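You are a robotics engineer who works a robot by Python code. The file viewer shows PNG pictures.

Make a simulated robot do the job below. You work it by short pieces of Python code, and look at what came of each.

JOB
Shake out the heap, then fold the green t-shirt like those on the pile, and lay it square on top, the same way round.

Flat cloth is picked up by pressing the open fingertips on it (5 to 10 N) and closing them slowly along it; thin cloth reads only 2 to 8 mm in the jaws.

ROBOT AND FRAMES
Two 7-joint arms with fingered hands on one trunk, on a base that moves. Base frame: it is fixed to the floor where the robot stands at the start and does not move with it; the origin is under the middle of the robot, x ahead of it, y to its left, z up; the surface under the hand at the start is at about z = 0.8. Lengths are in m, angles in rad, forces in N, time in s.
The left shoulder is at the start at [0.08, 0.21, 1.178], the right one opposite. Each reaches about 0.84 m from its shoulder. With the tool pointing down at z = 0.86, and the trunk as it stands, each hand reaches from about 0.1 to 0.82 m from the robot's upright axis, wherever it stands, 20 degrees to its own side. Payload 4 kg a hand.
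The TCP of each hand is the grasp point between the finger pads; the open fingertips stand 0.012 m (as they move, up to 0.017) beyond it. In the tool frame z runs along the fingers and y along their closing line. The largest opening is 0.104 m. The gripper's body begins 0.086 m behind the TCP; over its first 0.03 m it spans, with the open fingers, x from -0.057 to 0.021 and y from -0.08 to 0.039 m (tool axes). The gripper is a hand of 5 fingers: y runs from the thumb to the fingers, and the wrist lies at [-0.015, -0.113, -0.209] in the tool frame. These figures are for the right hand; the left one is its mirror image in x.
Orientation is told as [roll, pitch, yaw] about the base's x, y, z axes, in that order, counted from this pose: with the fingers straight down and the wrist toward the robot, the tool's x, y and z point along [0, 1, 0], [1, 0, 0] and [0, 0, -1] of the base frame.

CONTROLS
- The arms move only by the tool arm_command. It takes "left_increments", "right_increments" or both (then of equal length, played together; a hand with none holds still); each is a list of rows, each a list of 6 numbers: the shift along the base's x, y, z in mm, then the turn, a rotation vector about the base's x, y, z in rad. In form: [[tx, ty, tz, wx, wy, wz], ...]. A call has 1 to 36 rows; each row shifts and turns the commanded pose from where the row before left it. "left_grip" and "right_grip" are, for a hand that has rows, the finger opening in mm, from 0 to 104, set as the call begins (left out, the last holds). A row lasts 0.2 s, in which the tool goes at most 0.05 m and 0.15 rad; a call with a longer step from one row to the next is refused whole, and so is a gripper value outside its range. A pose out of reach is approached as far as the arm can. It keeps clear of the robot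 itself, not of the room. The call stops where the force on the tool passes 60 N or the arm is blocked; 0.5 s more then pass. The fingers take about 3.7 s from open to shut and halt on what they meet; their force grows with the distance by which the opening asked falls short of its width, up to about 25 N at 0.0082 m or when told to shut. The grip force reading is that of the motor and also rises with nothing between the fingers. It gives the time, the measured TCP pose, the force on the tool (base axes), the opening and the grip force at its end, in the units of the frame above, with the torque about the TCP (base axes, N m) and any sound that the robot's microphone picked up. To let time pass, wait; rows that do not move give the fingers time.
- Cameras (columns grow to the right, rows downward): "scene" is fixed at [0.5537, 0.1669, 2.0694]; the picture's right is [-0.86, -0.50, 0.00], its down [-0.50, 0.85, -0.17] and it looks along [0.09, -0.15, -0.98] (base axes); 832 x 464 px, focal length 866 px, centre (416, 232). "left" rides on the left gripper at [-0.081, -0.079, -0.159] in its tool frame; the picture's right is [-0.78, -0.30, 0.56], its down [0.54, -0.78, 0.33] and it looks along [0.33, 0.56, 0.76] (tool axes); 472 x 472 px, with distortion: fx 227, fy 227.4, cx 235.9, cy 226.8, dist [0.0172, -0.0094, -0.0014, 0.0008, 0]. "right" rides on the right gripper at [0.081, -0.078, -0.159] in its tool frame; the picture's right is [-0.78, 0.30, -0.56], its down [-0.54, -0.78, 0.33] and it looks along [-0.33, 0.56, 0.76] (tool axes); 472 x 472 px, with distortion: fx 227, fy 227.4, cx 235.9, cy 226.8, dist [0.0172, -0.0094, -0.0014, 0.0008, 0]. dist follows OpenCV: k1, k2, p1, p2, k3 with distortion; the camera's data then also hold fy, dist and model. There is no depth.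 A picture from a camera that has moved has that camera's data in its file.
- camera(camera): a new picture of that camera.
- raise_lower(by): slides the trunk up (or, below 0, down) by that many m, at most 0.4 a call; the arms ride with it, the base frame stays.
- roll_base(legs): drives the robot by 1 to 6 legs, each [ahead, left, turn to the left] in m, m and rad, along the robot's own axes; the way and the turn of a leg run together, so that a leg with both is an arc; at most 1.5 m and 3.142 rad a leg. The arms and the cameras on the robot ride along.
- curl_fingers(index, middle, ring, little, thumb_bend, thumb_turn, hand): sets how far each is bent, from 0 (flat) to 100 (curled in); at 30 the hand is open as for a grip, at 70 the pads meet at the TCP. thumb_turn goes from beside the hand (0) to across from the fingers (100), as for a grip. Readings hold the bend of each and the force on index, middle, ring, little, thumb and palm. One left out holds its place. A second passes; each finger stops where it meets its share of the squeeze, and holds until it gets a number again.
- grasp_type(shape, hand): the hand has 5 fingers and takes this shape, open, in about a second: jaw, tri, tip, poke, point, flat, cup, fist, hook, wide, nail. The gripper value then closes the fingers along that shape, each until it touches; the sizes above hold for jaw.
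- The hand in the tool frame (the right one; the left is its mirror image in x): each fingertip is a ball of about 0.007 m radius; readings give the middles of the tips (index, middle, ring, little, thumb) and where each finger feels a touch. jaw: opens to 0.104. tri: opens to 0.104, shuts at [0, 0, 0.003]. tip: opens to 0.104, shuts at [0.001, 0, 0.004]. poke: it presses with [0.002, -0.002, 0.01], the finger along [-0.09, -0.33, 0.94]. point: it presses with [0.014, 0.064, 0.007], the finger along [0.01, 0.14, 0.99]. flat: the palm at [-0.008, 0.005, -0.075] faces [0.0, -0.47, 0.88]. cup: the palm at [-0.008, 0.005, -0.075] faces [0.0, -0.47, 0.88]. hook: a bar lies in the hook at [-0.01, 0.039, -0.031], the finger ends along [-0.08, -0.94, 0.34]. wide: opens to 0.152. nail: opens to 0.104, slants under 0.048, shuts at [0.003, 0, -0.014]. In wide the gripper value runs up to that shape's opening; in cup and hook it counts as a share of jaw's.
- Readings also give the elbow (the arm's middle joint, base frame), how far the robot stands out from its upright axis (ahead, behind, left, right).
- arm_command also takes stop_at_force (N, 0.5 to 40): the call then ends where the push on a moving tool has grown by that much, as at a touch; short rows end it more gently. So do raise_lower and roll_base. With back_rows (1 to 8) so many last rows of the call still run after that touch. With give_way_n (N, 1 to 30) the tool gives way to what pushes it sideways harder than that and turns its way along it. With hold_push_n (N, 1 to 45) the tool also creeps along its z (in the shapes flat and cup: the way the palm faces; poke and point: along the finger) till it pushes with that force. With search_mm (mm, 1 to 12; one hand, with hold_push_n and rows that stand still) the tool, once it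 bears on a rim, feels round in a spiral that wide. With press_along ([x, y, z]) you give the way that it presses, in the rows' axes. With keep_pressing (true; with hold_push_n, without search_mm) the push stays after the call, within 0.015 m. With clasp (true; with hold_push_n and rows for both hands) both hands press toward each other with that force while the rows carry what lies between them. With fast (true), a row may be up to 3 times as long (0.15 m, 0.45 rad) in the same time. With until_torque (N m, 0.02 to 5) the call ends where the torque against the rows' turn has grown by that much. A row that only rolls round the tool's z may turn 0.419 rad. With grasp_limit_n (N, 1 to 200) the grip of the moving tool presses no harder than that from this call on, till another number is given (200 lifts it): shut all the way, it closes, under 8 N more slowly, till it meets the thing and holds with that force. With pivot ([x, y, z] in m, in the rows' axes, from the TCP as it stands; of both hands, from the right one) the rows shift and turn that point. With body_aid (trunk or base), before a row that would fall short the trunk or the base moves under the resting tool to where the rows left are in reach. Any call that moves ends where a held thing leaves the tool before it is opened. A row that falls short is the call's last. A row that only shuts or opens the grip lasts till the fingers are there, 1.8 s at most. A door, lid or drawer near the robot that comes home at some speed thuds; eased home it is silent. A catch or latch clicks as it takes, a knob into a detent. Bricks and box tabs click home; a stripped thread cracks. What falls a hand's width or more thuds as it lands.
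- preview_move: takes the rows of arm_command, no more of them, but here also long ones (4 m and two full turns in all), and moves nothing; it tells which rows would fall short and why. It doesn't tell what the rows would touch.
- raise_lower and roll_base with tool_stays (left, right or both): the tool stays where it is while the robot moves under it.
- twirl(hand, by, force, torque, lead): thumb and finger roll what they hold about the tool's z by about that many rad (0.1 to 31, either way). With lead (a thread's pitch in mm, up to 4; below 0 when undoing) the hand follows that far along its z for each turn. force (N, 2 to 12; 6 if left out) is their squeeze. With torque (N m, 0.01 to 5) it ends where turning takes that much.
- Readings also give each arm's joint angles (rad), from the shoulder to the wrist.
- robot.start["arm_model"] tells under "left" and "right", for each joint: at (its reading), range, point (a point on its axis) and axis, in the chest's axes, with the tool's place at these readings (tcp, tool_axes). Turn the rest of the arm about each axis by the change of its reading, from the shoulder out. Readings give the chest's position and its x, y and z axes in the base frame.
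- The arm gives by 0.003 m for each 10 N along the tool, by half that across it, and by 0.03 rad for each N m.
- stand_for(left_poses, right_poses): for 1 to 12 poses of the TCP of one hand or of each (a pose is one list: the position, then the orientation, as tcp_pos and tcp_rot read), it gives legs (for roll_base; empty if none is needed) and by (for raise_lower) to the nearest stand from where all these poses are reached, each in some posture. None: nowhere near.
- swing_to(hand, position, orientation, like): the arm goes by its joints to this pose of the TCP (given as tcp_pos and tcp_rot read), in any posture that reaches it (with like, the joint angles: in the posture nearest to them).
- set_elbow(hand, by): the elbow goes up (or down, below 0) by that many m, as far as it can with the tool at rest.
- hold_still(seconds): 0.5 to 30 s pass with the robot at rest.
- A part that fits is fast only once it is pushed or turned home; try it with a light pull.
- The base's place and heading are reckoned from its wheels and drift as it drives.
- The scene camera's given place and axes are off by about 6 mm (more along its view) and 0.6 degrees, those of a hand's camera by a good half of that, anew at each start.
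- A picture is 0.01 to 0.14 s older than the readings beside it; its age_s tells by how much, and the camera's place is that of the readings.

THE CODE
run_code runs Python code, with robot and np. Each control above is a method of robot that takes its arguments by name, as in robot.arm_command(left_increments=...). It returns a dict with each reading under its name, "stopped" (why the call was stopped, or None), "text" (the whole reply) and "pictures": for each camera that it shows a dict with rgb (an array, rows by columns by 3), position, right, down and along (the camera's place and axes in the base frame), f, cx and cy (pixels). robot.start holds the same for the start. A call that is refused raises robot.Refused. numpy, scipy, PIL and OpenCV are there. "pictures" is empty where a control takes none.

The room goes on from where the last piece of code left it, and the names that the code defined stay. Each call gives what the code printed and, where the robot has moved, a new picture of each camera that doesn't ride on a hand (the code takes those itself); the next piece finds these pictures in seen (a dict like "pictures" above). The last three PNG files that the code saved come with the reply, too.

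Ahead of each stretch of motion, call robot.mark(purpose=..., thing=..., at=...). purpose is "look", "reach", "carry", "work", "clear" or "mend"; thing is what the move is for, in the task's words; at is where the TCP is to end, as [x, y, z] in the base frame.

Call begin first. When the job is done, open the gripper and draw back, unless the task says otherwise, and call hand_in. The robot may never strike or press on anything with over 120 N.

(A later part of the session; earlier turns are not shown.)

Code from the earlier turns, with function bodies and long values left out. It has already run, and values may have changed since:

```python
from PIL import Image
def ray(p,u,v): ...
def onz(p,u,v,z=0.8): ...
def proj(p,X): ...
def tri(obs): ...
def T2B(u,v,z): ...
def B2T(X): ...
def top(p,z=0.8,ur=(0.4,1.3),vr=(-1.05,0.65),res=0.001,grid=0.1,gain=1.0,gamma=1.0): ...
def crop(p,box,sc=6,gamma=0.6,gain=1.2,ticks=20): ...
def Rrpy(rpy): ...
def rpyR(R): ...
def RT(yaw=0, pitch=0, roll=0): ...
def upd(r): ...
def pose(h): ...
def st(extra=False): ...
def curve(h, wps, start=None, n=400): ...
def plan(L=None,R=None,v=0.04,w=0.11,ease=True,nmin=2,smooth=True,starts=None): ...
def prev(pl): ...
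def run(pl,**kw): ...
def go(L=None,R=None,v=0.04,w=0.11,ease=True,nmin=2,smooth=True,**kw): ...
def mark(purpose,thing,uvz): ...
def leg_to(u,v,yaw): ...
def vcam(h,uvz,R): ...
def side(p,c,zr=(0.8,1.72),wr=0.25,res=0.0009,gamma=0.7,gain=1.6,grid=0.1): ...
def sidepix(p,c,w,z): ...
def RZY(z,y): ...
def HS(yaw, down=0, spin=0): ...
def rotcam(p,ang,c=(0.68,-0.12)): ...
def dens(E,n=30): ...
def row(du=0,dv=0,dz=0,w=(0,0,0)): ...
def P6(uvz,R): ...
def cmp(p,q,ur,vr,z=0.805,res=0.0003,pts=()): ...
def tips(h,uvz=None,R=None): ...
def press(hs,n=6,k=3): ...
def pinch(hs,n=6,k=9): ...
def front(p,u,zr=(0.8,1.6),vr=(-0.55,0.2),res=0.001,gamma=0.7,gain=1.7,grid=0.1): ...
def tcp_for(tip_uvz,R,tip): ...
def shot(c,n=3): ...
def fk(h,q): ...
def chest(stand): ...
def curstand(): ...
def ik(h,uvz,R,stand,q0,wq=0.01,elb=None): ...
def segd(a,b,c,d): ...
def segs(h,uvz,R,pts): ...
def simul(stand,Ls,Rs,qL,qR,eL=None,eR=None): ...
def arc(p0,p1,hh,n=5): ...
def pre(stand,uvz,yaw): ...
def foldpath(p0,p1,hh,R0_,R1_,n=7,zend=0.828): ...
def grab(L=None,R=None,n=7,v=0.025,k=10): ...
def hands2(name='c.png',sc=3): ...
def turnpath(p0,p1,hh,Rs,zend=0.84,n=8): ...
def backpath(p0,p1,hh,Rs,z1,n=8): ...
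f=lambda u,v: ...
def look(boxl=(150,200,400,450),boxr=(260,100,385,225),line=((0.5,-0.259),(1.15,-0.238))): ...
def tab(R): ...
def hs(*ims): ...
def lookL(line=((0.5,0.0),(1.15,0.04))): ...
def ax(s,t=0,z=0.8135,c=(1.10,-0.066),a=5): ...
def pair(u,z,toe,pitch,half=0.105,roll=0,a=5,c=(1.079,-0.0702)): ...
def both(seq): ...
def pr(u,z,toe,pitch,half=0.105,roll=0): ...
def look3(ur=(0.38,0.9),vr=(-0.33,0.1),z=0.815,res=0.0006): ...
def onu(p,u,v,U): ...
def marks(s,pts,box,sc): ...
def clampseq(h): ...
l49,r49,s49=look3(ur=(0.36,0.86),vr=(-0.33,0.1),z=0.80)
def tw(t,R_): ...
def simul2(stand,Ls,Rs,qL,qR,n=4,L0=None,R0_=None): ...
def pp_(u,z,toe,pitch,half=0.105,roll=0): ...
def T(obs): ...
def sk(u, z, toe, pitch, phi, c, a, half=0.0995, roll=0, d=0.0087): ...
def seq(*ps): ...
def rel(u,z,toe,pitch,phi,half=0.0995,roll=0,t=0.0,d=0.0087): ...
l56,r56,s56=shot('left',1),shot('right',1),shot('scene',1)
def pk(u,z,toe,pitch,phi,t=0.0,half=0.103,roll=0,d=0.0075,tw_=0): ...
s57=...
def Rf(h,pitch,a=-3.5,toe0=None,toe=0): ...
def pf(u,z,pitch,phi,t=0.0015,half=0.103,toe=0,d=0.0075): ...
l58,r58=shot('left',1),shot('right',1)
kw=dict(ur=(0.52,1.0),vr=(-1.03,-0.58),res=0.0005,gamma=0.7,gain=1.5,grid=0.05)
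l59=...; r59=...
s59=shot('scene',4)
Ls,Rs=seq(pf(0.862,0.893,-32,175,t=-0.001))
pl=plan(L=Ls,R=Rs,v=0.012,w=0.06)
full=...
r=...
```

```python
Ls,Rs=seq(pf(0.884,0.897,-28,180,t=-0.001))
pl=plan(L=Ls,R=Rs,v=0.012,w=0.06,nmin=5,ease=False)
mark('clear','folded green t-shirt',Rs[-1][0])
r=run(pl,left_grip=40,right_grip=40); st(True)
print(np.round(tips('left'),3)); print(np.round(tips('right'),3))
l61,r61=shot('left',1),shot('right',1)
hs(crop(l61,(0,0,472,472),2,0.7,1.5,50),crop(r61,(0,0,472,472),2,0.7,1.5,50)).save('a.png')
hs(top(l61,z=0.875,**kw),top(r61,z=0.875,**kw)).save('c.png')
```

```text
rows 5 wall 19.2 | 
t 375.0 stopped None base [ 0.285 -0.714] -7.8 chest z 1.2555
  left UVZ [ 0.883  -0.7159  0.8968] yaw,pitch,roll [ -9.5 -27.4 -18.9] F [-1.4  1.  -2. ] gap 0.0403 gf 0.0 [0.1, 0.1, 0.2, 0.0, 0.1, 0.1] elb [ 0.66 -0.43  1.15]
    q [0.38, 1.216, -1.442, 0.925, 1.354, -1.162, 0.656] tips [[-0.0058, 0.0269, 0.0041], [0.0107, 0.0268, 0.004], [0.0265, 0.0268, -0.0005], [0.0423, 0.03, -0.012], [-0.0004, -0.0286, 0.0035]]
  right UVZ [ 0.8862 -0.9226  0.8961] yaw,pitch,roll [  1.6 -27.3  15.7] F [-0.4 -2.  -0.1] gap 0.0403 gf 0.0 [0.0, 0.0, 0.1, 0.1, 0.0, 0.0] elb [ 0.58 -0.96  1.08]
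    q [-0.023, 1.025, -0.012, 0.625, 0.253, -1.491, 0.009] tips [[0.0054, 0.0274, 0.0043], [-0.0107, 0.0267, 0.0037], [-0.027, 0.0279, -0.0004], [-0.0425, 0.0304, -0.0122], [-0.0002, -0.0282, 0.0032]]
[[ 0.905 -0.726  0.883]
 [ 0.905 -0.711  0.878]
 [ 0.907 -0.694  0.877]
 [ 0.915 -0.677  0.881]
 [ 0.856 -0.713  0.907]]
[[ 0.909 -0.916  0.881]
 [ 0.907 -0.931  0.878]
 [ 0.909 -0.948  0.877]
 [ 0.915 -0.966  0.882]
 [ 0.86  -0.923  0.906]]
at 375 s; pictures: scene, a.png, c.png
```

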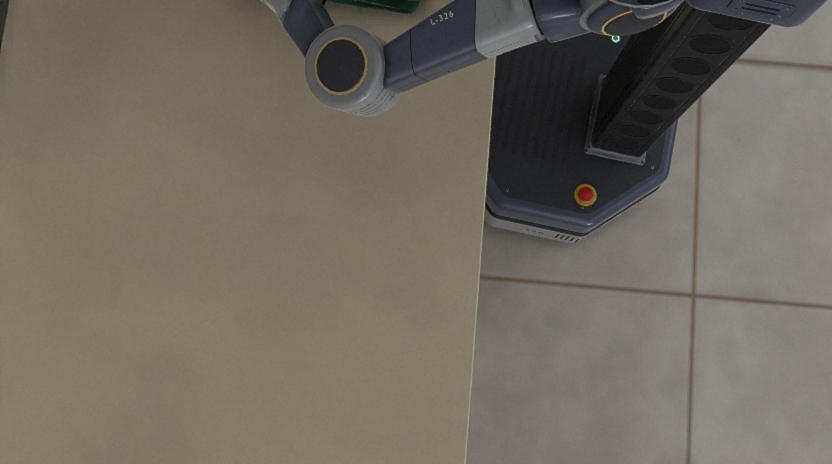

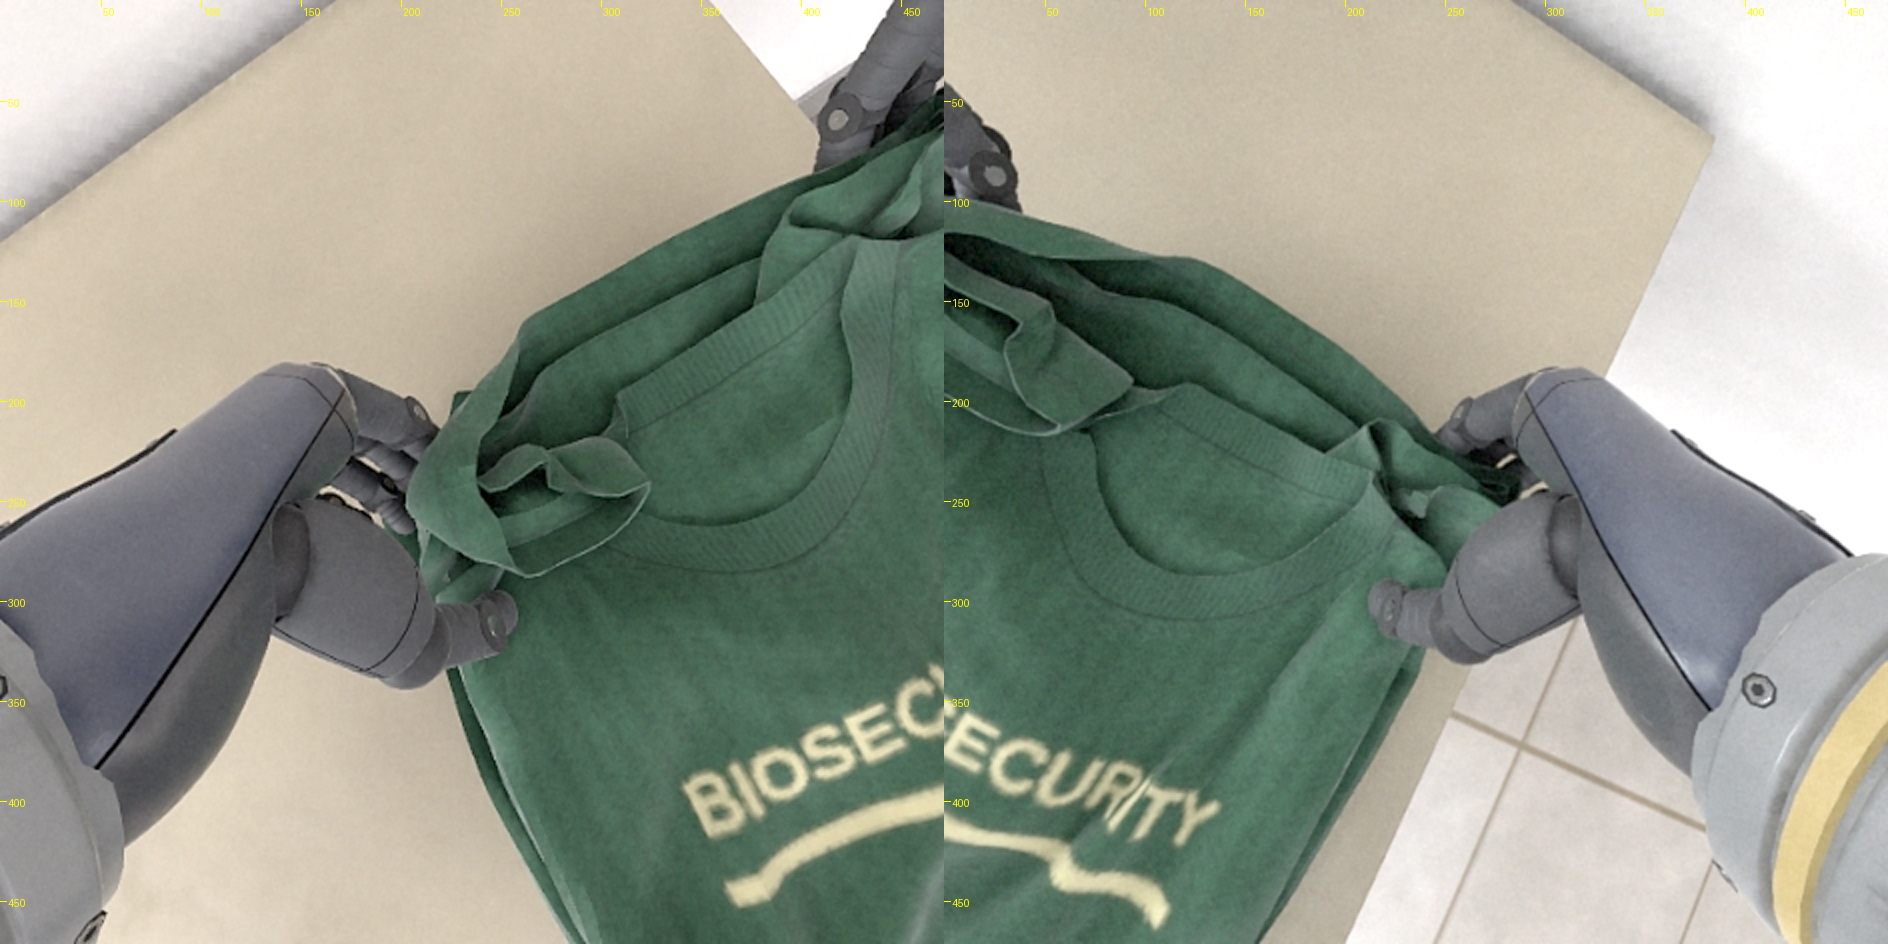

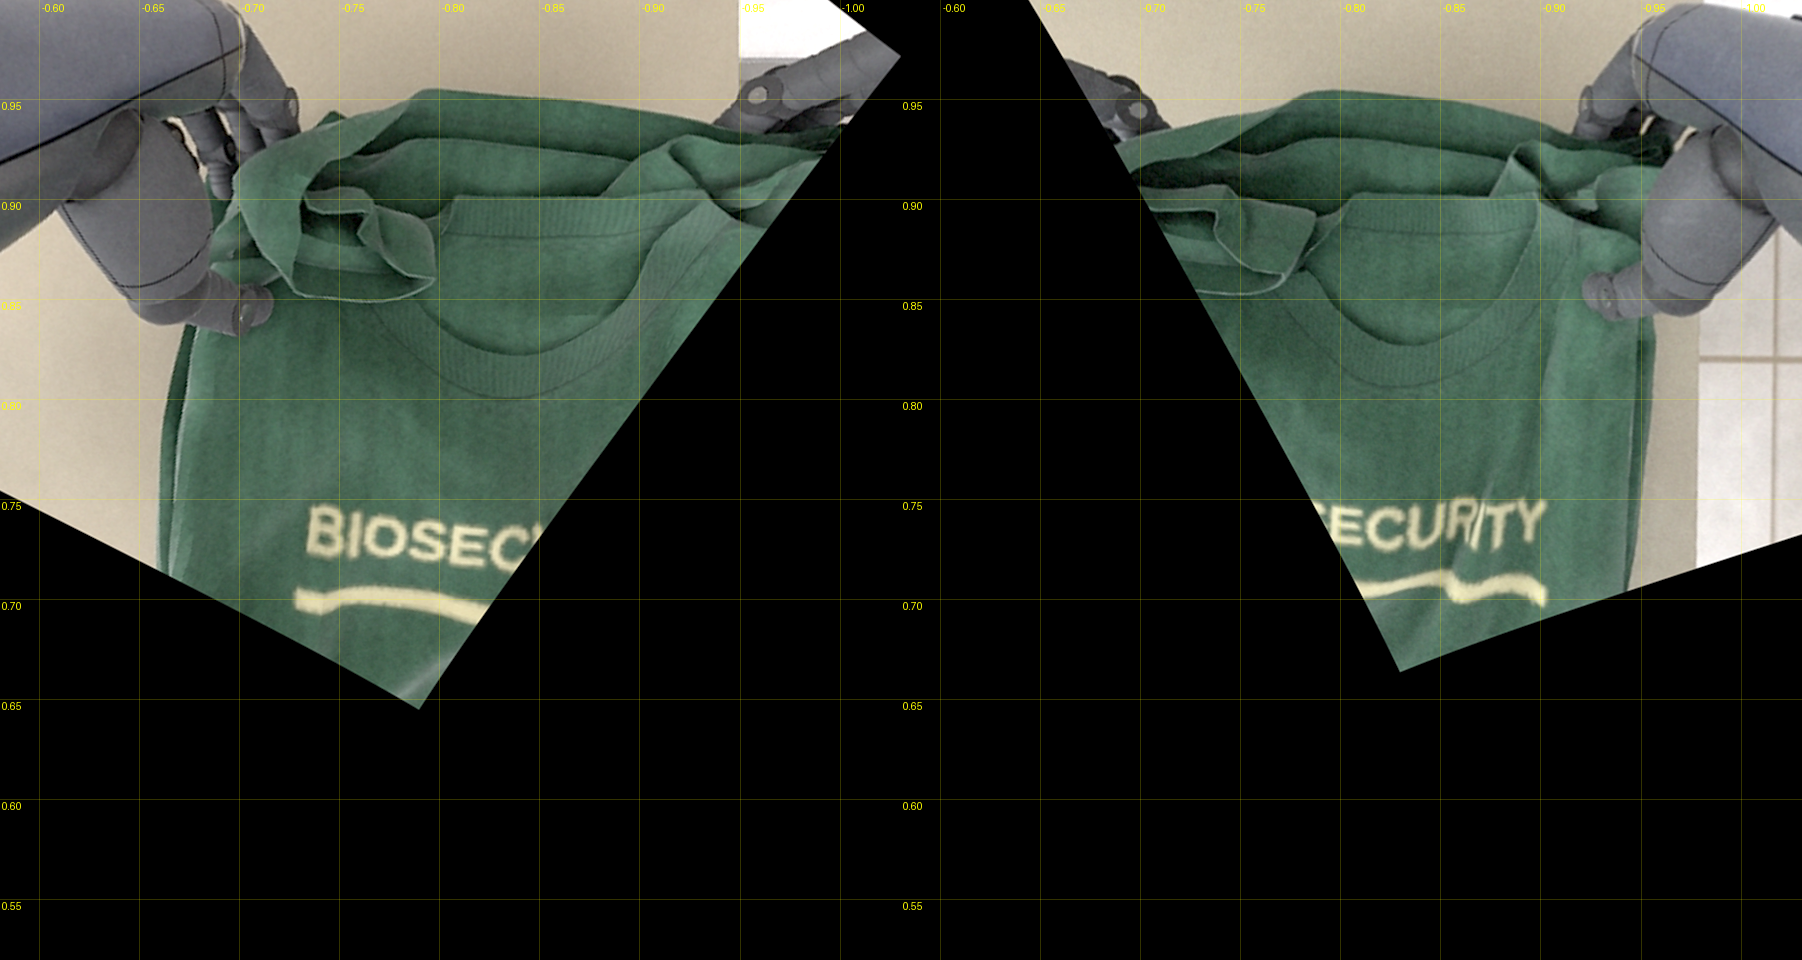

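```python
T([(l61,324,241),(r61,94,191)]); T([(l61,273,224),(r61,53,153)]); T([(l61,310,196),(r61,120,191)]); T([(l61,429,117),(r61,215,234)]); T([(l61,262,161),(r61,126,129)])
T([(l61,395,104),(r61,213,211)])
hs(crop(l61,(190,70,472,330),4,0.6,1.5,20),crop(r61,(0,90,290,350),4,0.6,1.5,20)).save('c.png')
```

```text
[ 0.878 -0.794  0.896] [array([ -8.2, -16.5]), array([-13.6,  14.5])]
[ 0.901 -0.764  0.905] [array([-2.4, -3.8]), array([-2.6,  4.2])]
[ 0.902 -0.808  0.881] [array([-0.3, -0.4]), array([-0.2,  0.4])]
[ 0.902 -0.895  0.919] [array([-1.3, -1.7]), array([-0.9,  1.8])]
[ 0.951 -0.789  0.886] [array([0., 0.]), array([-0., -0.])]
[ 0.921 -0.886  0.914] [array([1.5, 2.1]), array([ 1. , -2.3])]
at 375 s; pictures: none, as the robot has not moved
```

```python
tt=(0,-0.0284,0.0033)
def th(h,p,pitch,toe=0): 
    R_=Rf(h,pitch,toe=toe); return (tuple(tcp_for(p,R_,tt)),R_)
Ls=[th('left',(0.872,-0.728,0.898),-20),th('left',(0.912,-0.738,0.889),-8),th('left',(0.962,-0.741,0.884),3),th('left',(0.975,-0.735,0.93),12)]
Rs=[th('right',(0.877,-0.922,0.899),-20),th('right',(0.912,-0.921,0.892),-8),th('right',(0.958,-0.923,0.886),3),th('right',(0.968,-0.925,0.93),12)]
for a,b in zip(Ls,Rs): print(np.round(tips('left',*a)[:,2],3),np.round(tips('right',*b)[:,2],3),np.round(a[0],3))
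pl=plan(L=Ls,R=Rs,v=0.013,w=0.06); r=prev(pl)
if 'every row' in r['text']:
    mark('clear','folded green t-shirt',Rs[-1][0])
    r=run(pl); st(True)
    l62,r62=shot('left',1),shot('right',1)
    hs(crop(l62,(0,0,472,472),2,0.7,1.5,50),crop(r62,(0,0,472,472),2,0.7,1.5,50)).save('a.png')
    hs(top(l62,z=0.875,**kw),top(r62,z=0.875,**kw)).save('c.png')
```

```text
[0.881 0.876 0.876 0.88  0.898] [0.881 0.878 0.877 0.883 0.899] [ 0.9   -0.731  0.892]
[0.883 0.878 0.878 0.884 0.889] [0.885 0.882 0.882 0.889 0.892] [ 0.94  -0.741  0.889]
[0.888 0.884 0.884 0.891 0.884] [0.89  0.887 0.887 0.895 0.886] [ 0.99  -0.744  0.889]
[0.943 0.939 0.939 0.947 0.93 ] [0.942 0.939 0.94  0.949 0.93 ] [ 1.002 -0.738  0.939]
PREVIEW every row is in reach
left fingertips at the last pose, as now bent (base frame): [[1.248, -0.24, 0.943], [1.245, -0.224, 0.939], [1.24, -0.208, 0.938], [1.236, -0.191, 0.947], [1.195, -0.25, 0.93]]
right fingertips at the last pose, as now bent (base frame): [[1.315, -0.396, 0.943], [1.323, -0.411, 0.939], [1.331, -0.425, 0.94], [1.338, -0.441, 0.948], [1.269, -0.425, 0.93]]
rows 16 wall 32.3 | 
t 378.9 stopped None base [ 0.285 -0.714] -7.8 chest z 1.2557
  left UVZ [ 1.0017 -0.7385  0.9393] yaw,pitch,roll [ -8.8  12.8 -15. ] F [ 0.8  0.2 -3. ] gap 0.0403 gf 0.1 [0.1, 0.0, 0.0, 0.0, 0.0, 0.0] elb [ 0.66 -0.42  1.14]
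    q [0.405, 1.194, -1.506, 1.03, 0.714, -0.618, 0.972] tips [[-0.0058, 0.0269, 0.0041], [0.0107, 0.0268, 0.004], [0.0265, 0.0268, -0.0005], [0.0423, 0.03, -0.012], [-0.0004, -0.0286, 0.0035]]
  right UVZ [ 0.9946 -0.9255  0.9395] yaw,pitch,roll [ 0.6 12.6 12.6] F [ 2.5  0.5 -0.3] gap 0.0401 gf 0.1 [0.0, 0.0, 0.1, 0.1, 0.0, 0.1] elb [ 0.55 -0.95  1.04]
    q [-0.042, 0.855, 0.023, 0.88, 0.332, -0.904, -0.173] tips [[0.0054, 0.0274, 0.0043], [-0.0107, 0.0267, 0.0037], [-0.027, 0.0279, -0.0004], [-0.0425, 0.0304, -0.0122], [-0.0002, -0.0282, 0.0032]]
at 379 s; pictures: scene, a.png, c.png
```

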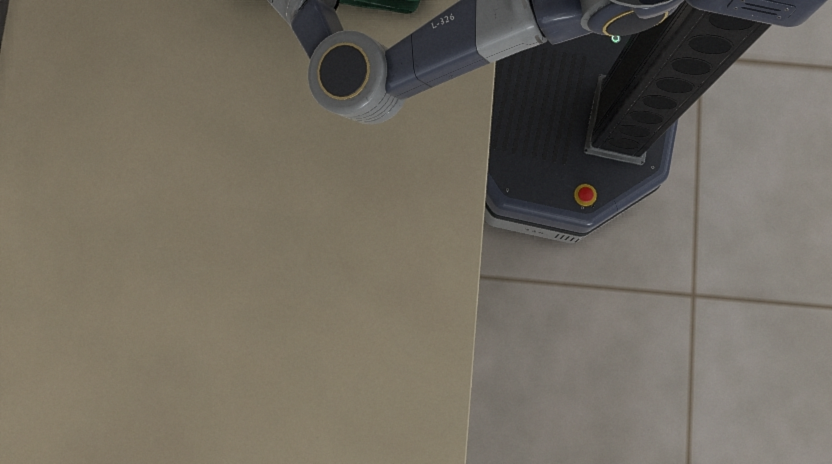

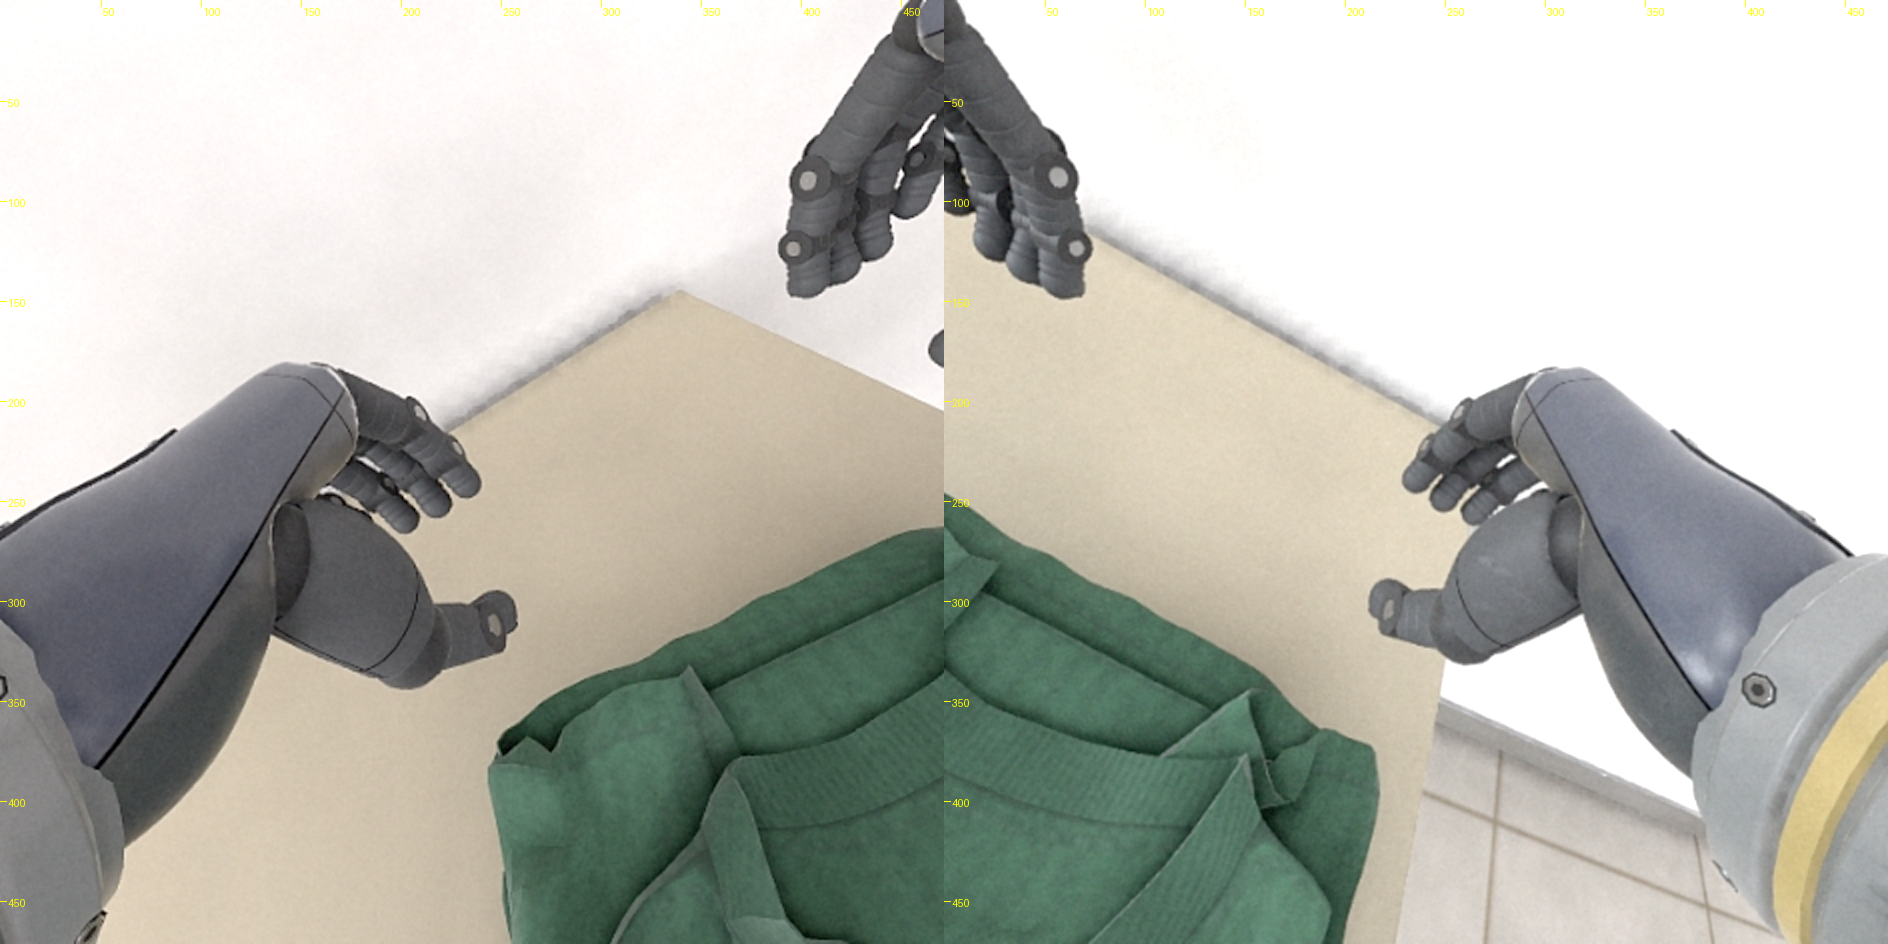

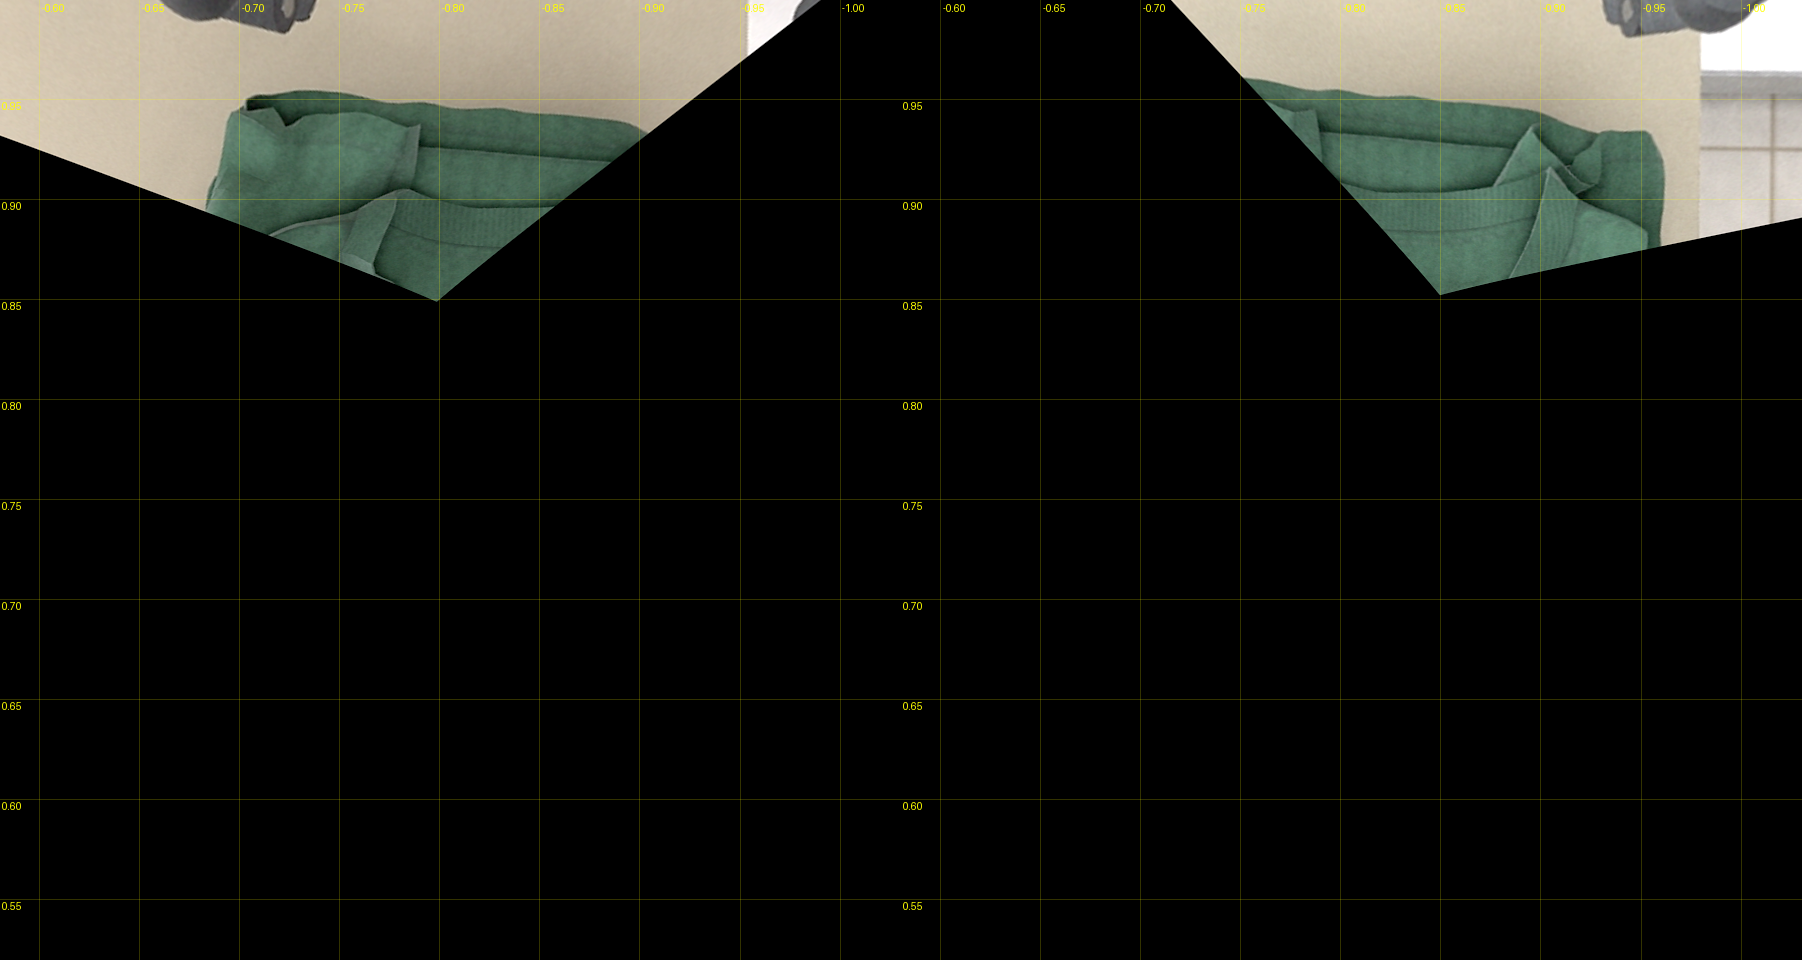

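```python
Ls,Rs=seq(pk(0.90,1.02,8,8,90,half=0.105,roll=12,d=0),pk(0.75,1.06,10,2,90,half=0.112,roll=8,d=0))
pl=plan(L=Ls,R=Rs,v=0.04,w=0.1); r=prev(pl)
if 'every row' in r['text']:
    mark('clear','folded green t-shirt',Rs[-1][0])
    r=run(pl); st(True)
    l63,r63=shot('left',3),shot('right',3)
    hs(crop(l63,(0,0,472,472),2,0.7,1.5,50),crop(r63,(0,0,472,472),2,0.7,1.5,50)).save('a.png')
    hs(top(l63,z=0.872,**kw),top(r63,z=0.872,**kw)).save('c.png')
```

```text
PREVIEW every row is in reach
left fingertips at the last pose, as now bent (base frame): [[1.01, -0.31, 1.058], [1.007, -0.294, 1.055], [1.003, -0.278, 1.057], [1.002, -0.261, 1.067], [0.955, -0.315, 1.056]]
right fingertips at the last pose, as now bent (base frame): [[1.084, -0.498, 1.058], [1.093, -0.512, 1.055], [1.103, -0.526, 1.057], [1.113, -0.539, 1.067], [1.041, -0.532, 1.056]]
rows 9 wall 2.5 | 
t 381.2 stopped None base [ 0.285 -0.714] -7.8 chest z 1.256
  left UVZ [ 0.7572 -0.6978  1.0593] yaw,pitch,roll [-13.5   2.2  -7.8] F [ 1.2  1.3 -2. ] gap 0.0403 gf 0.2 [0.0, 0.0, 0.1, 0.0, 0.1, 0.0] elb [ 0.63 -0.33  1.21]
    q [0.744, 1.435, -1.466, 2.051, 0.897, -1.361, 1.26] tips [[-0.0058, 0.0269, 0.0041], [0.0107, 0.0268, 0.004], [0.0265, 0.0268, -0.0005], [0.0423, 0.03, -0.012], [-0.0004, -0.0286, 0.0035]]
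  right UVZ [ 0.7427 -0.9215  1.0599] yaw,pitch,roll [6.4 2.1 7.8] F [-0.  -1.2 -1.2] gap 0.0401 gf 0.1 [0.1, 0.1, 0.0, 0.0, 0.0, 0.1] elb [ 0.48 -0.96  1.  ]
    q [0.03, 0.597, -0.014, 1.986, 0.302, -1.92, -0.023] tips [[0.0054, 0.0274, 0.0043], [-0.0107, 0.0267, 0.0037], [-0.027, 0.0279, -0.0004], [-0.0425, 0.0304, -0.0122], [-0.0002, -0.0282, 0.0032]]
at 381 s; pictures: scene, a.png, c.png
```

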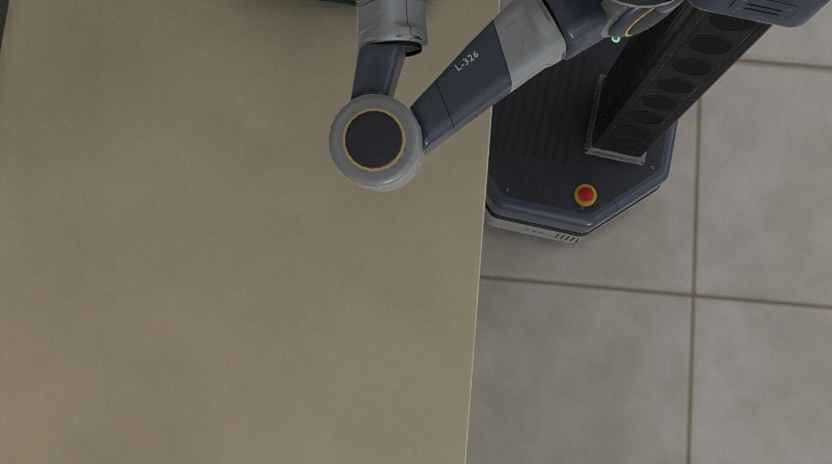

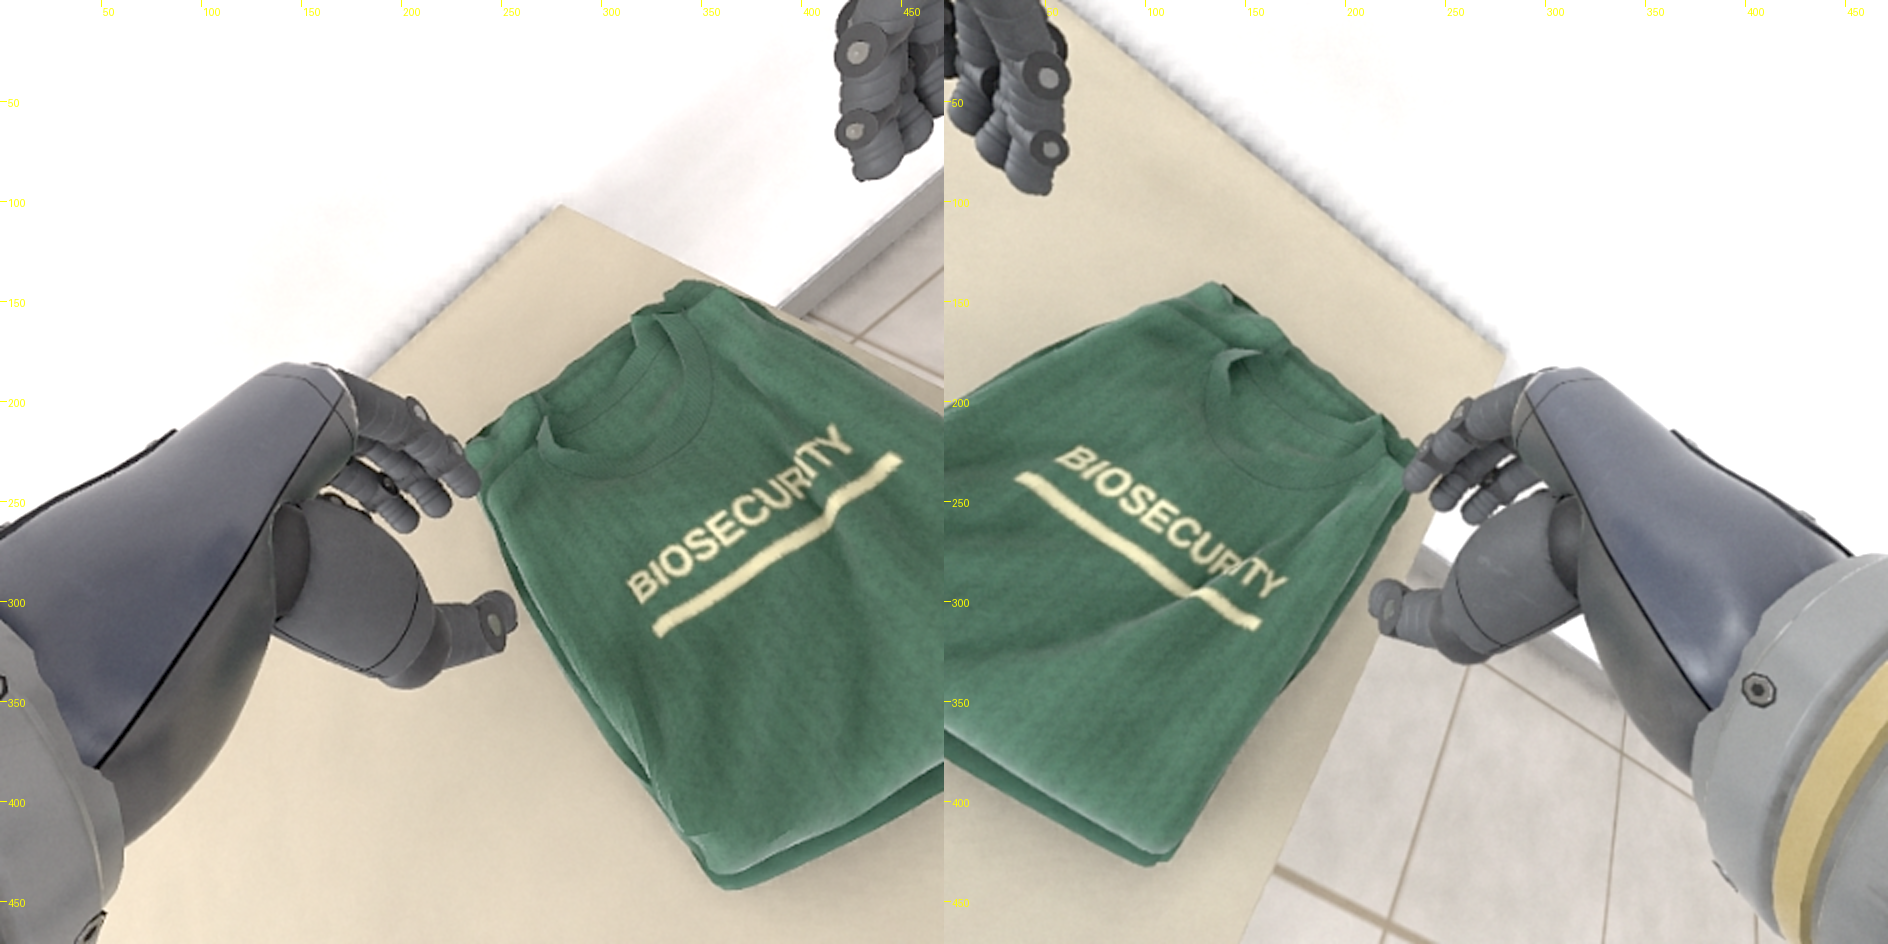

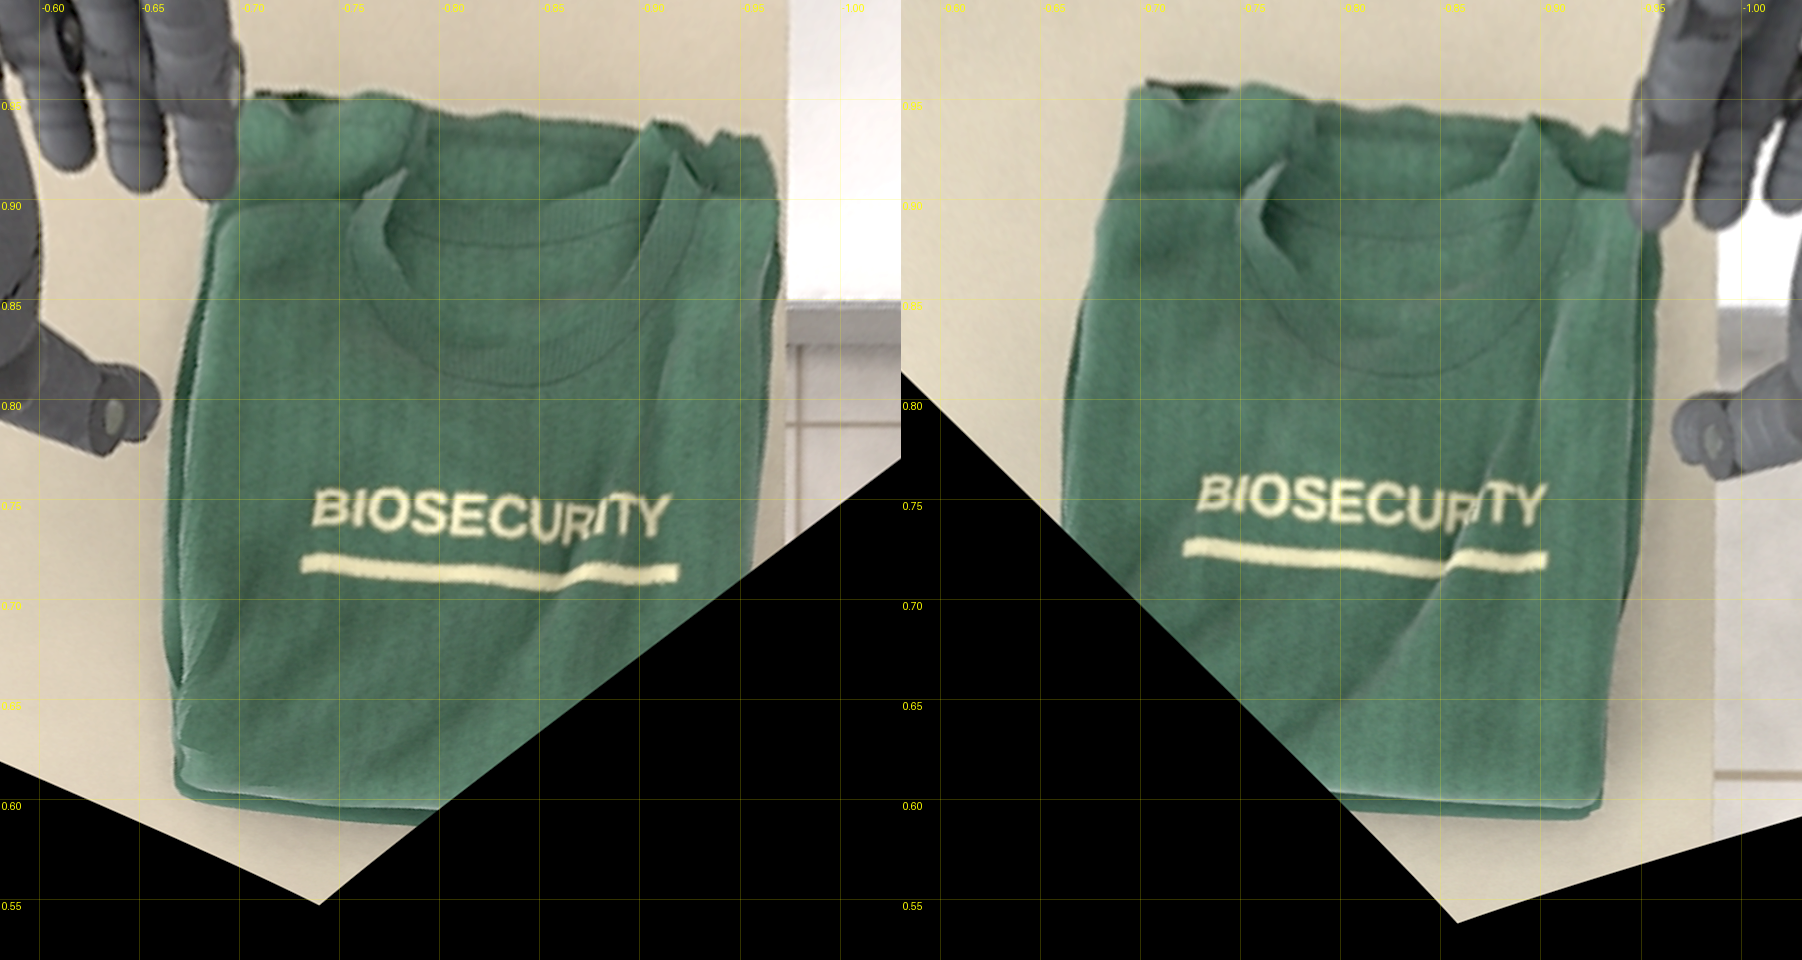

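```python
hs(crop(l63,(220,120,400,280),5,0.6,1.6,10),crop(r63,(100,120,280,280),5,0.6,1.6,10)).save('c.png')
hs(crop(l62,(230,250,472,472),4,0.6,1.6,20),crop(r62,(0,250,242,472),4,0.6,1.6,20)).save('a.png')
```

```text
at 381 s; pictures: c.png, a.png
```

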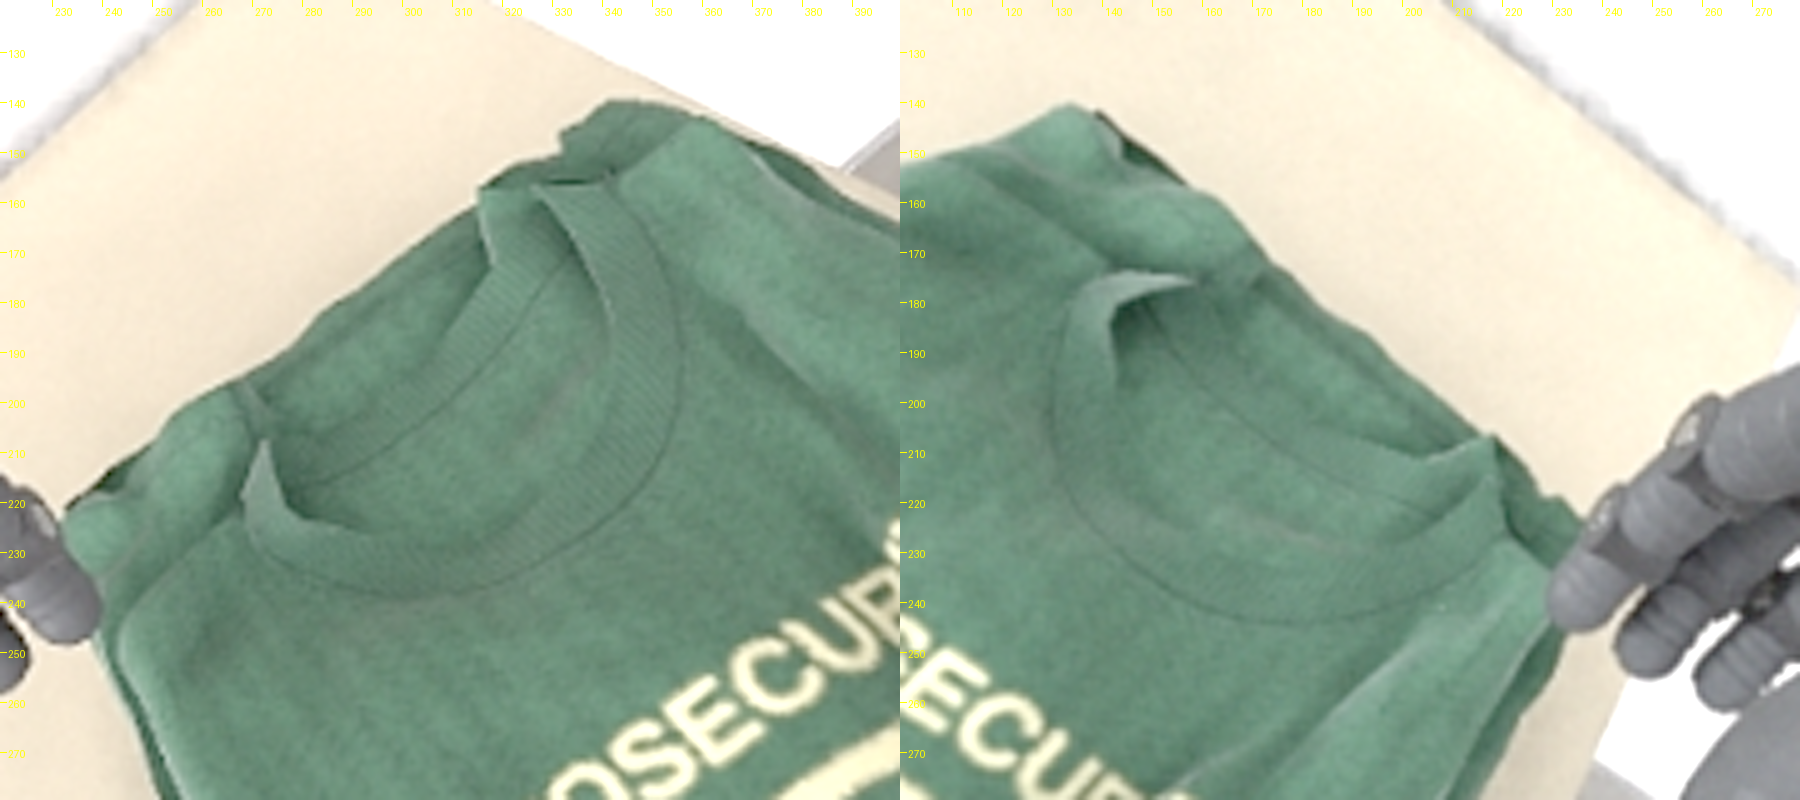

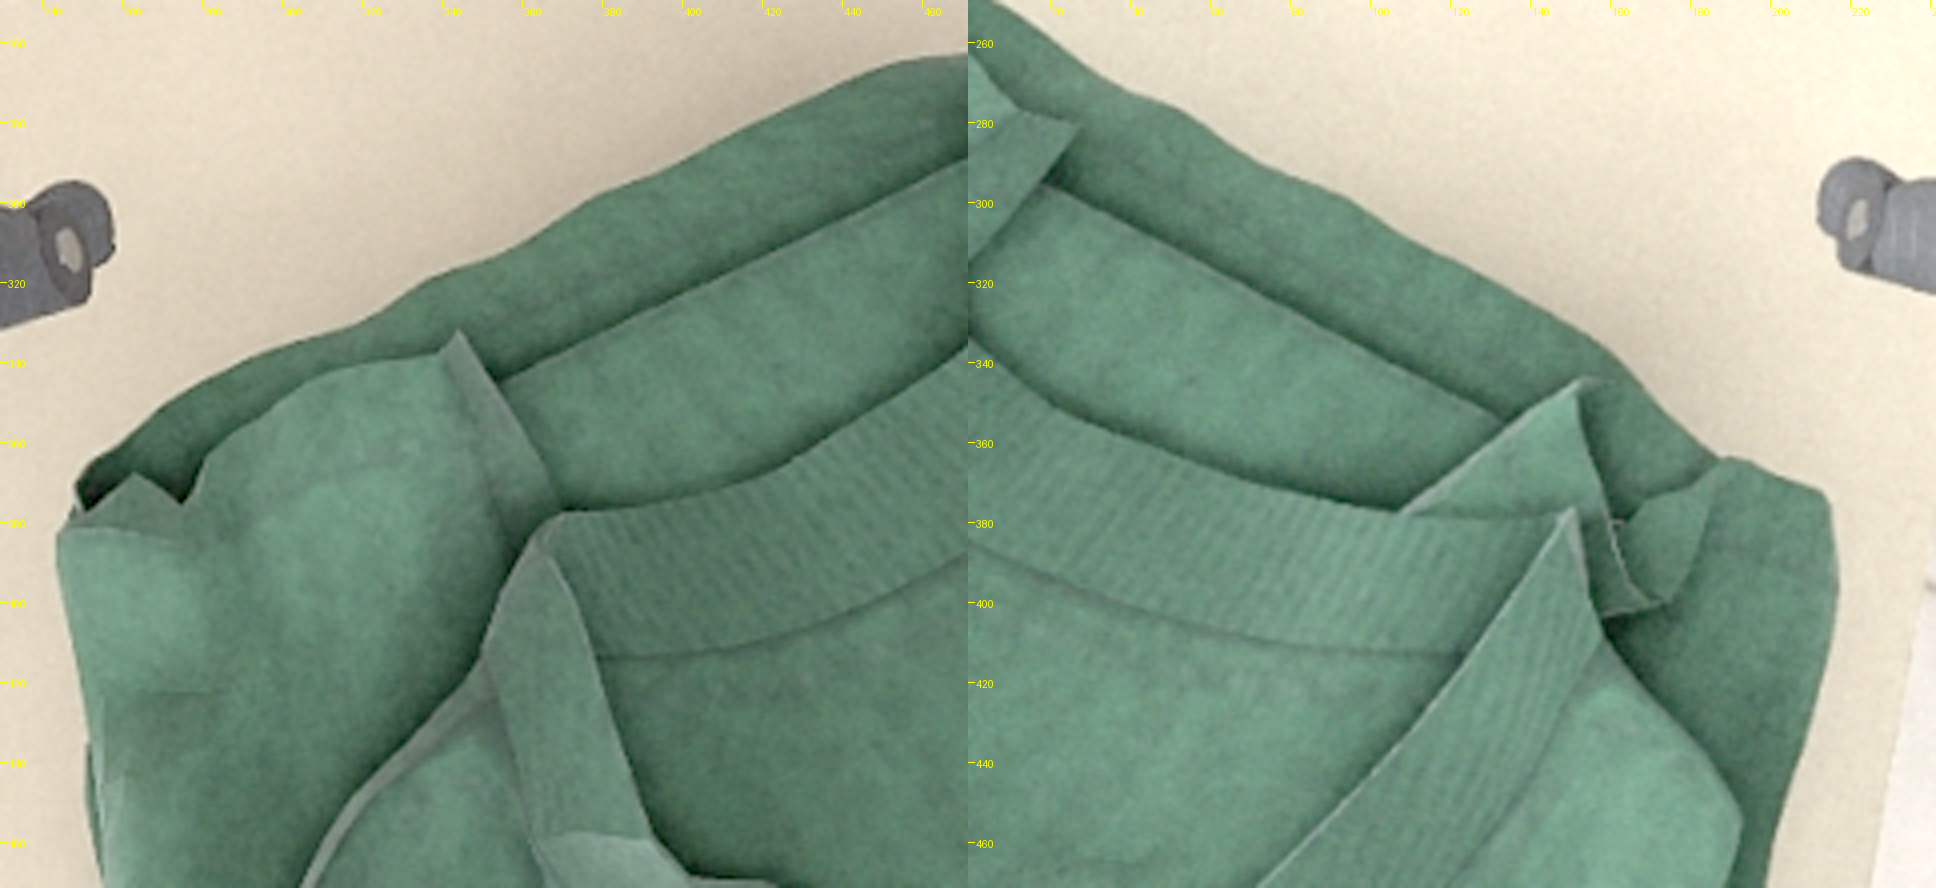

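```python
print('L neck'); T([(l62,364,386),(l63,272,207),(r63,158,176)])
print('L rib kink'); T([(l62,392,459),(l63,277,221),(r63,141,181)])
print('L rib/shoulder'); T([(l62,350,413),(l63,268,218)])
print('R neck'); T([(r62,150,377),(l63,327,156),(r63,218,214)])
print('R rib/shoulder'); T([(r62,156,406),(l63,341,156),(r63,220,226)])
print('R shoulder corner'); T([(r62,192,455),(l63,359,143)])
print('L shoulder'); T([(l62,312,460),(l63,246,240),(r63,112,152)])
print('R hem flap tip'); T([(r62,153,344),(l63,315,158),(r63,218,206)])
print('L hem flap tip'); T([(l62,344,332),(r62,27,281),(l63,268,196)])
print('L hem corner'); T([(l62,244,383),(l63,233,222),(r63,133,140)])
print('R hem corner'); T([(r62,213,372),(l63,343,140)])
print('bar L'); T([(l63,327,316),(r63,37,238)]); print('bar R'); T([(l63,449,229),(r63,157,312)])
```

```text
L neck
[ 0.902 -0.778  0.894] [array([ 3. , -1.5]), array([-1.1,  0.6]), array([-0.2,  0.2])]
L rib kink
[ 0.87  -0.767  0.899] [array([ 3.4, -0.9]), array([-1.2,  0.5]), array([-0. ,  0.4])]
L rib/shoulder
[ 0.894 -0.761  0.886] [array([ 2.5, -1. ]), array([-0.8,  0.6])]
R neck
[ 0.91  -0.903  0.895] [array([-0.5,  6.1]), array([-3.1,  1. ]), array([1.5, 0.7])]
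R rib/shoulder
[ 0.897 -0.918  0.886] [array([2.2, 8.9]), array([-4.1,  1.8]), array([1.3, 0.3])]
R shoulder corner
[ 0.882 -0.947  0.9  ] [array([3.3, 4.1]), array([-1.8,  1.1])]
L shoulder
[ 0.882 -0.713  0.901] [array([-15.8,  18.6]), array([ 1.2, -3.1]), array([4.5, 4. ])]
R hem flap tip
[ 0.932 -0.895  0.885] [array([-0.9,  4.1]), array([-2.6,  0.2]), array([1. , 0.9])]
L hem flap tip
[ 0.94  -0.79   0.879] [array([-1.5, -3.5]), array([-2.8,  5.7]), array([-1.2, -0.1])]
L hem corner
[ 0.937 -0.705  0.893] [array([5.1, 0.6]), array([-2.2,  0.6]), array([0.5, 0.1])]
R hem corner
[ 0.935 -0.959  0.866] [array([3.7, 4.9]), array([-2.9,  1.3])]
bar L
[ 0.717 -0.731  0.893] [array([-1.4, -2. ]), array([-2.2,  1.7])]
bar R
[ 0.71  -0.899  0.91 ] [array([-2.8, -2.4]), array([-2. ,  2.6])]
at 381 s; pictures: none, as the robot has not moved
```

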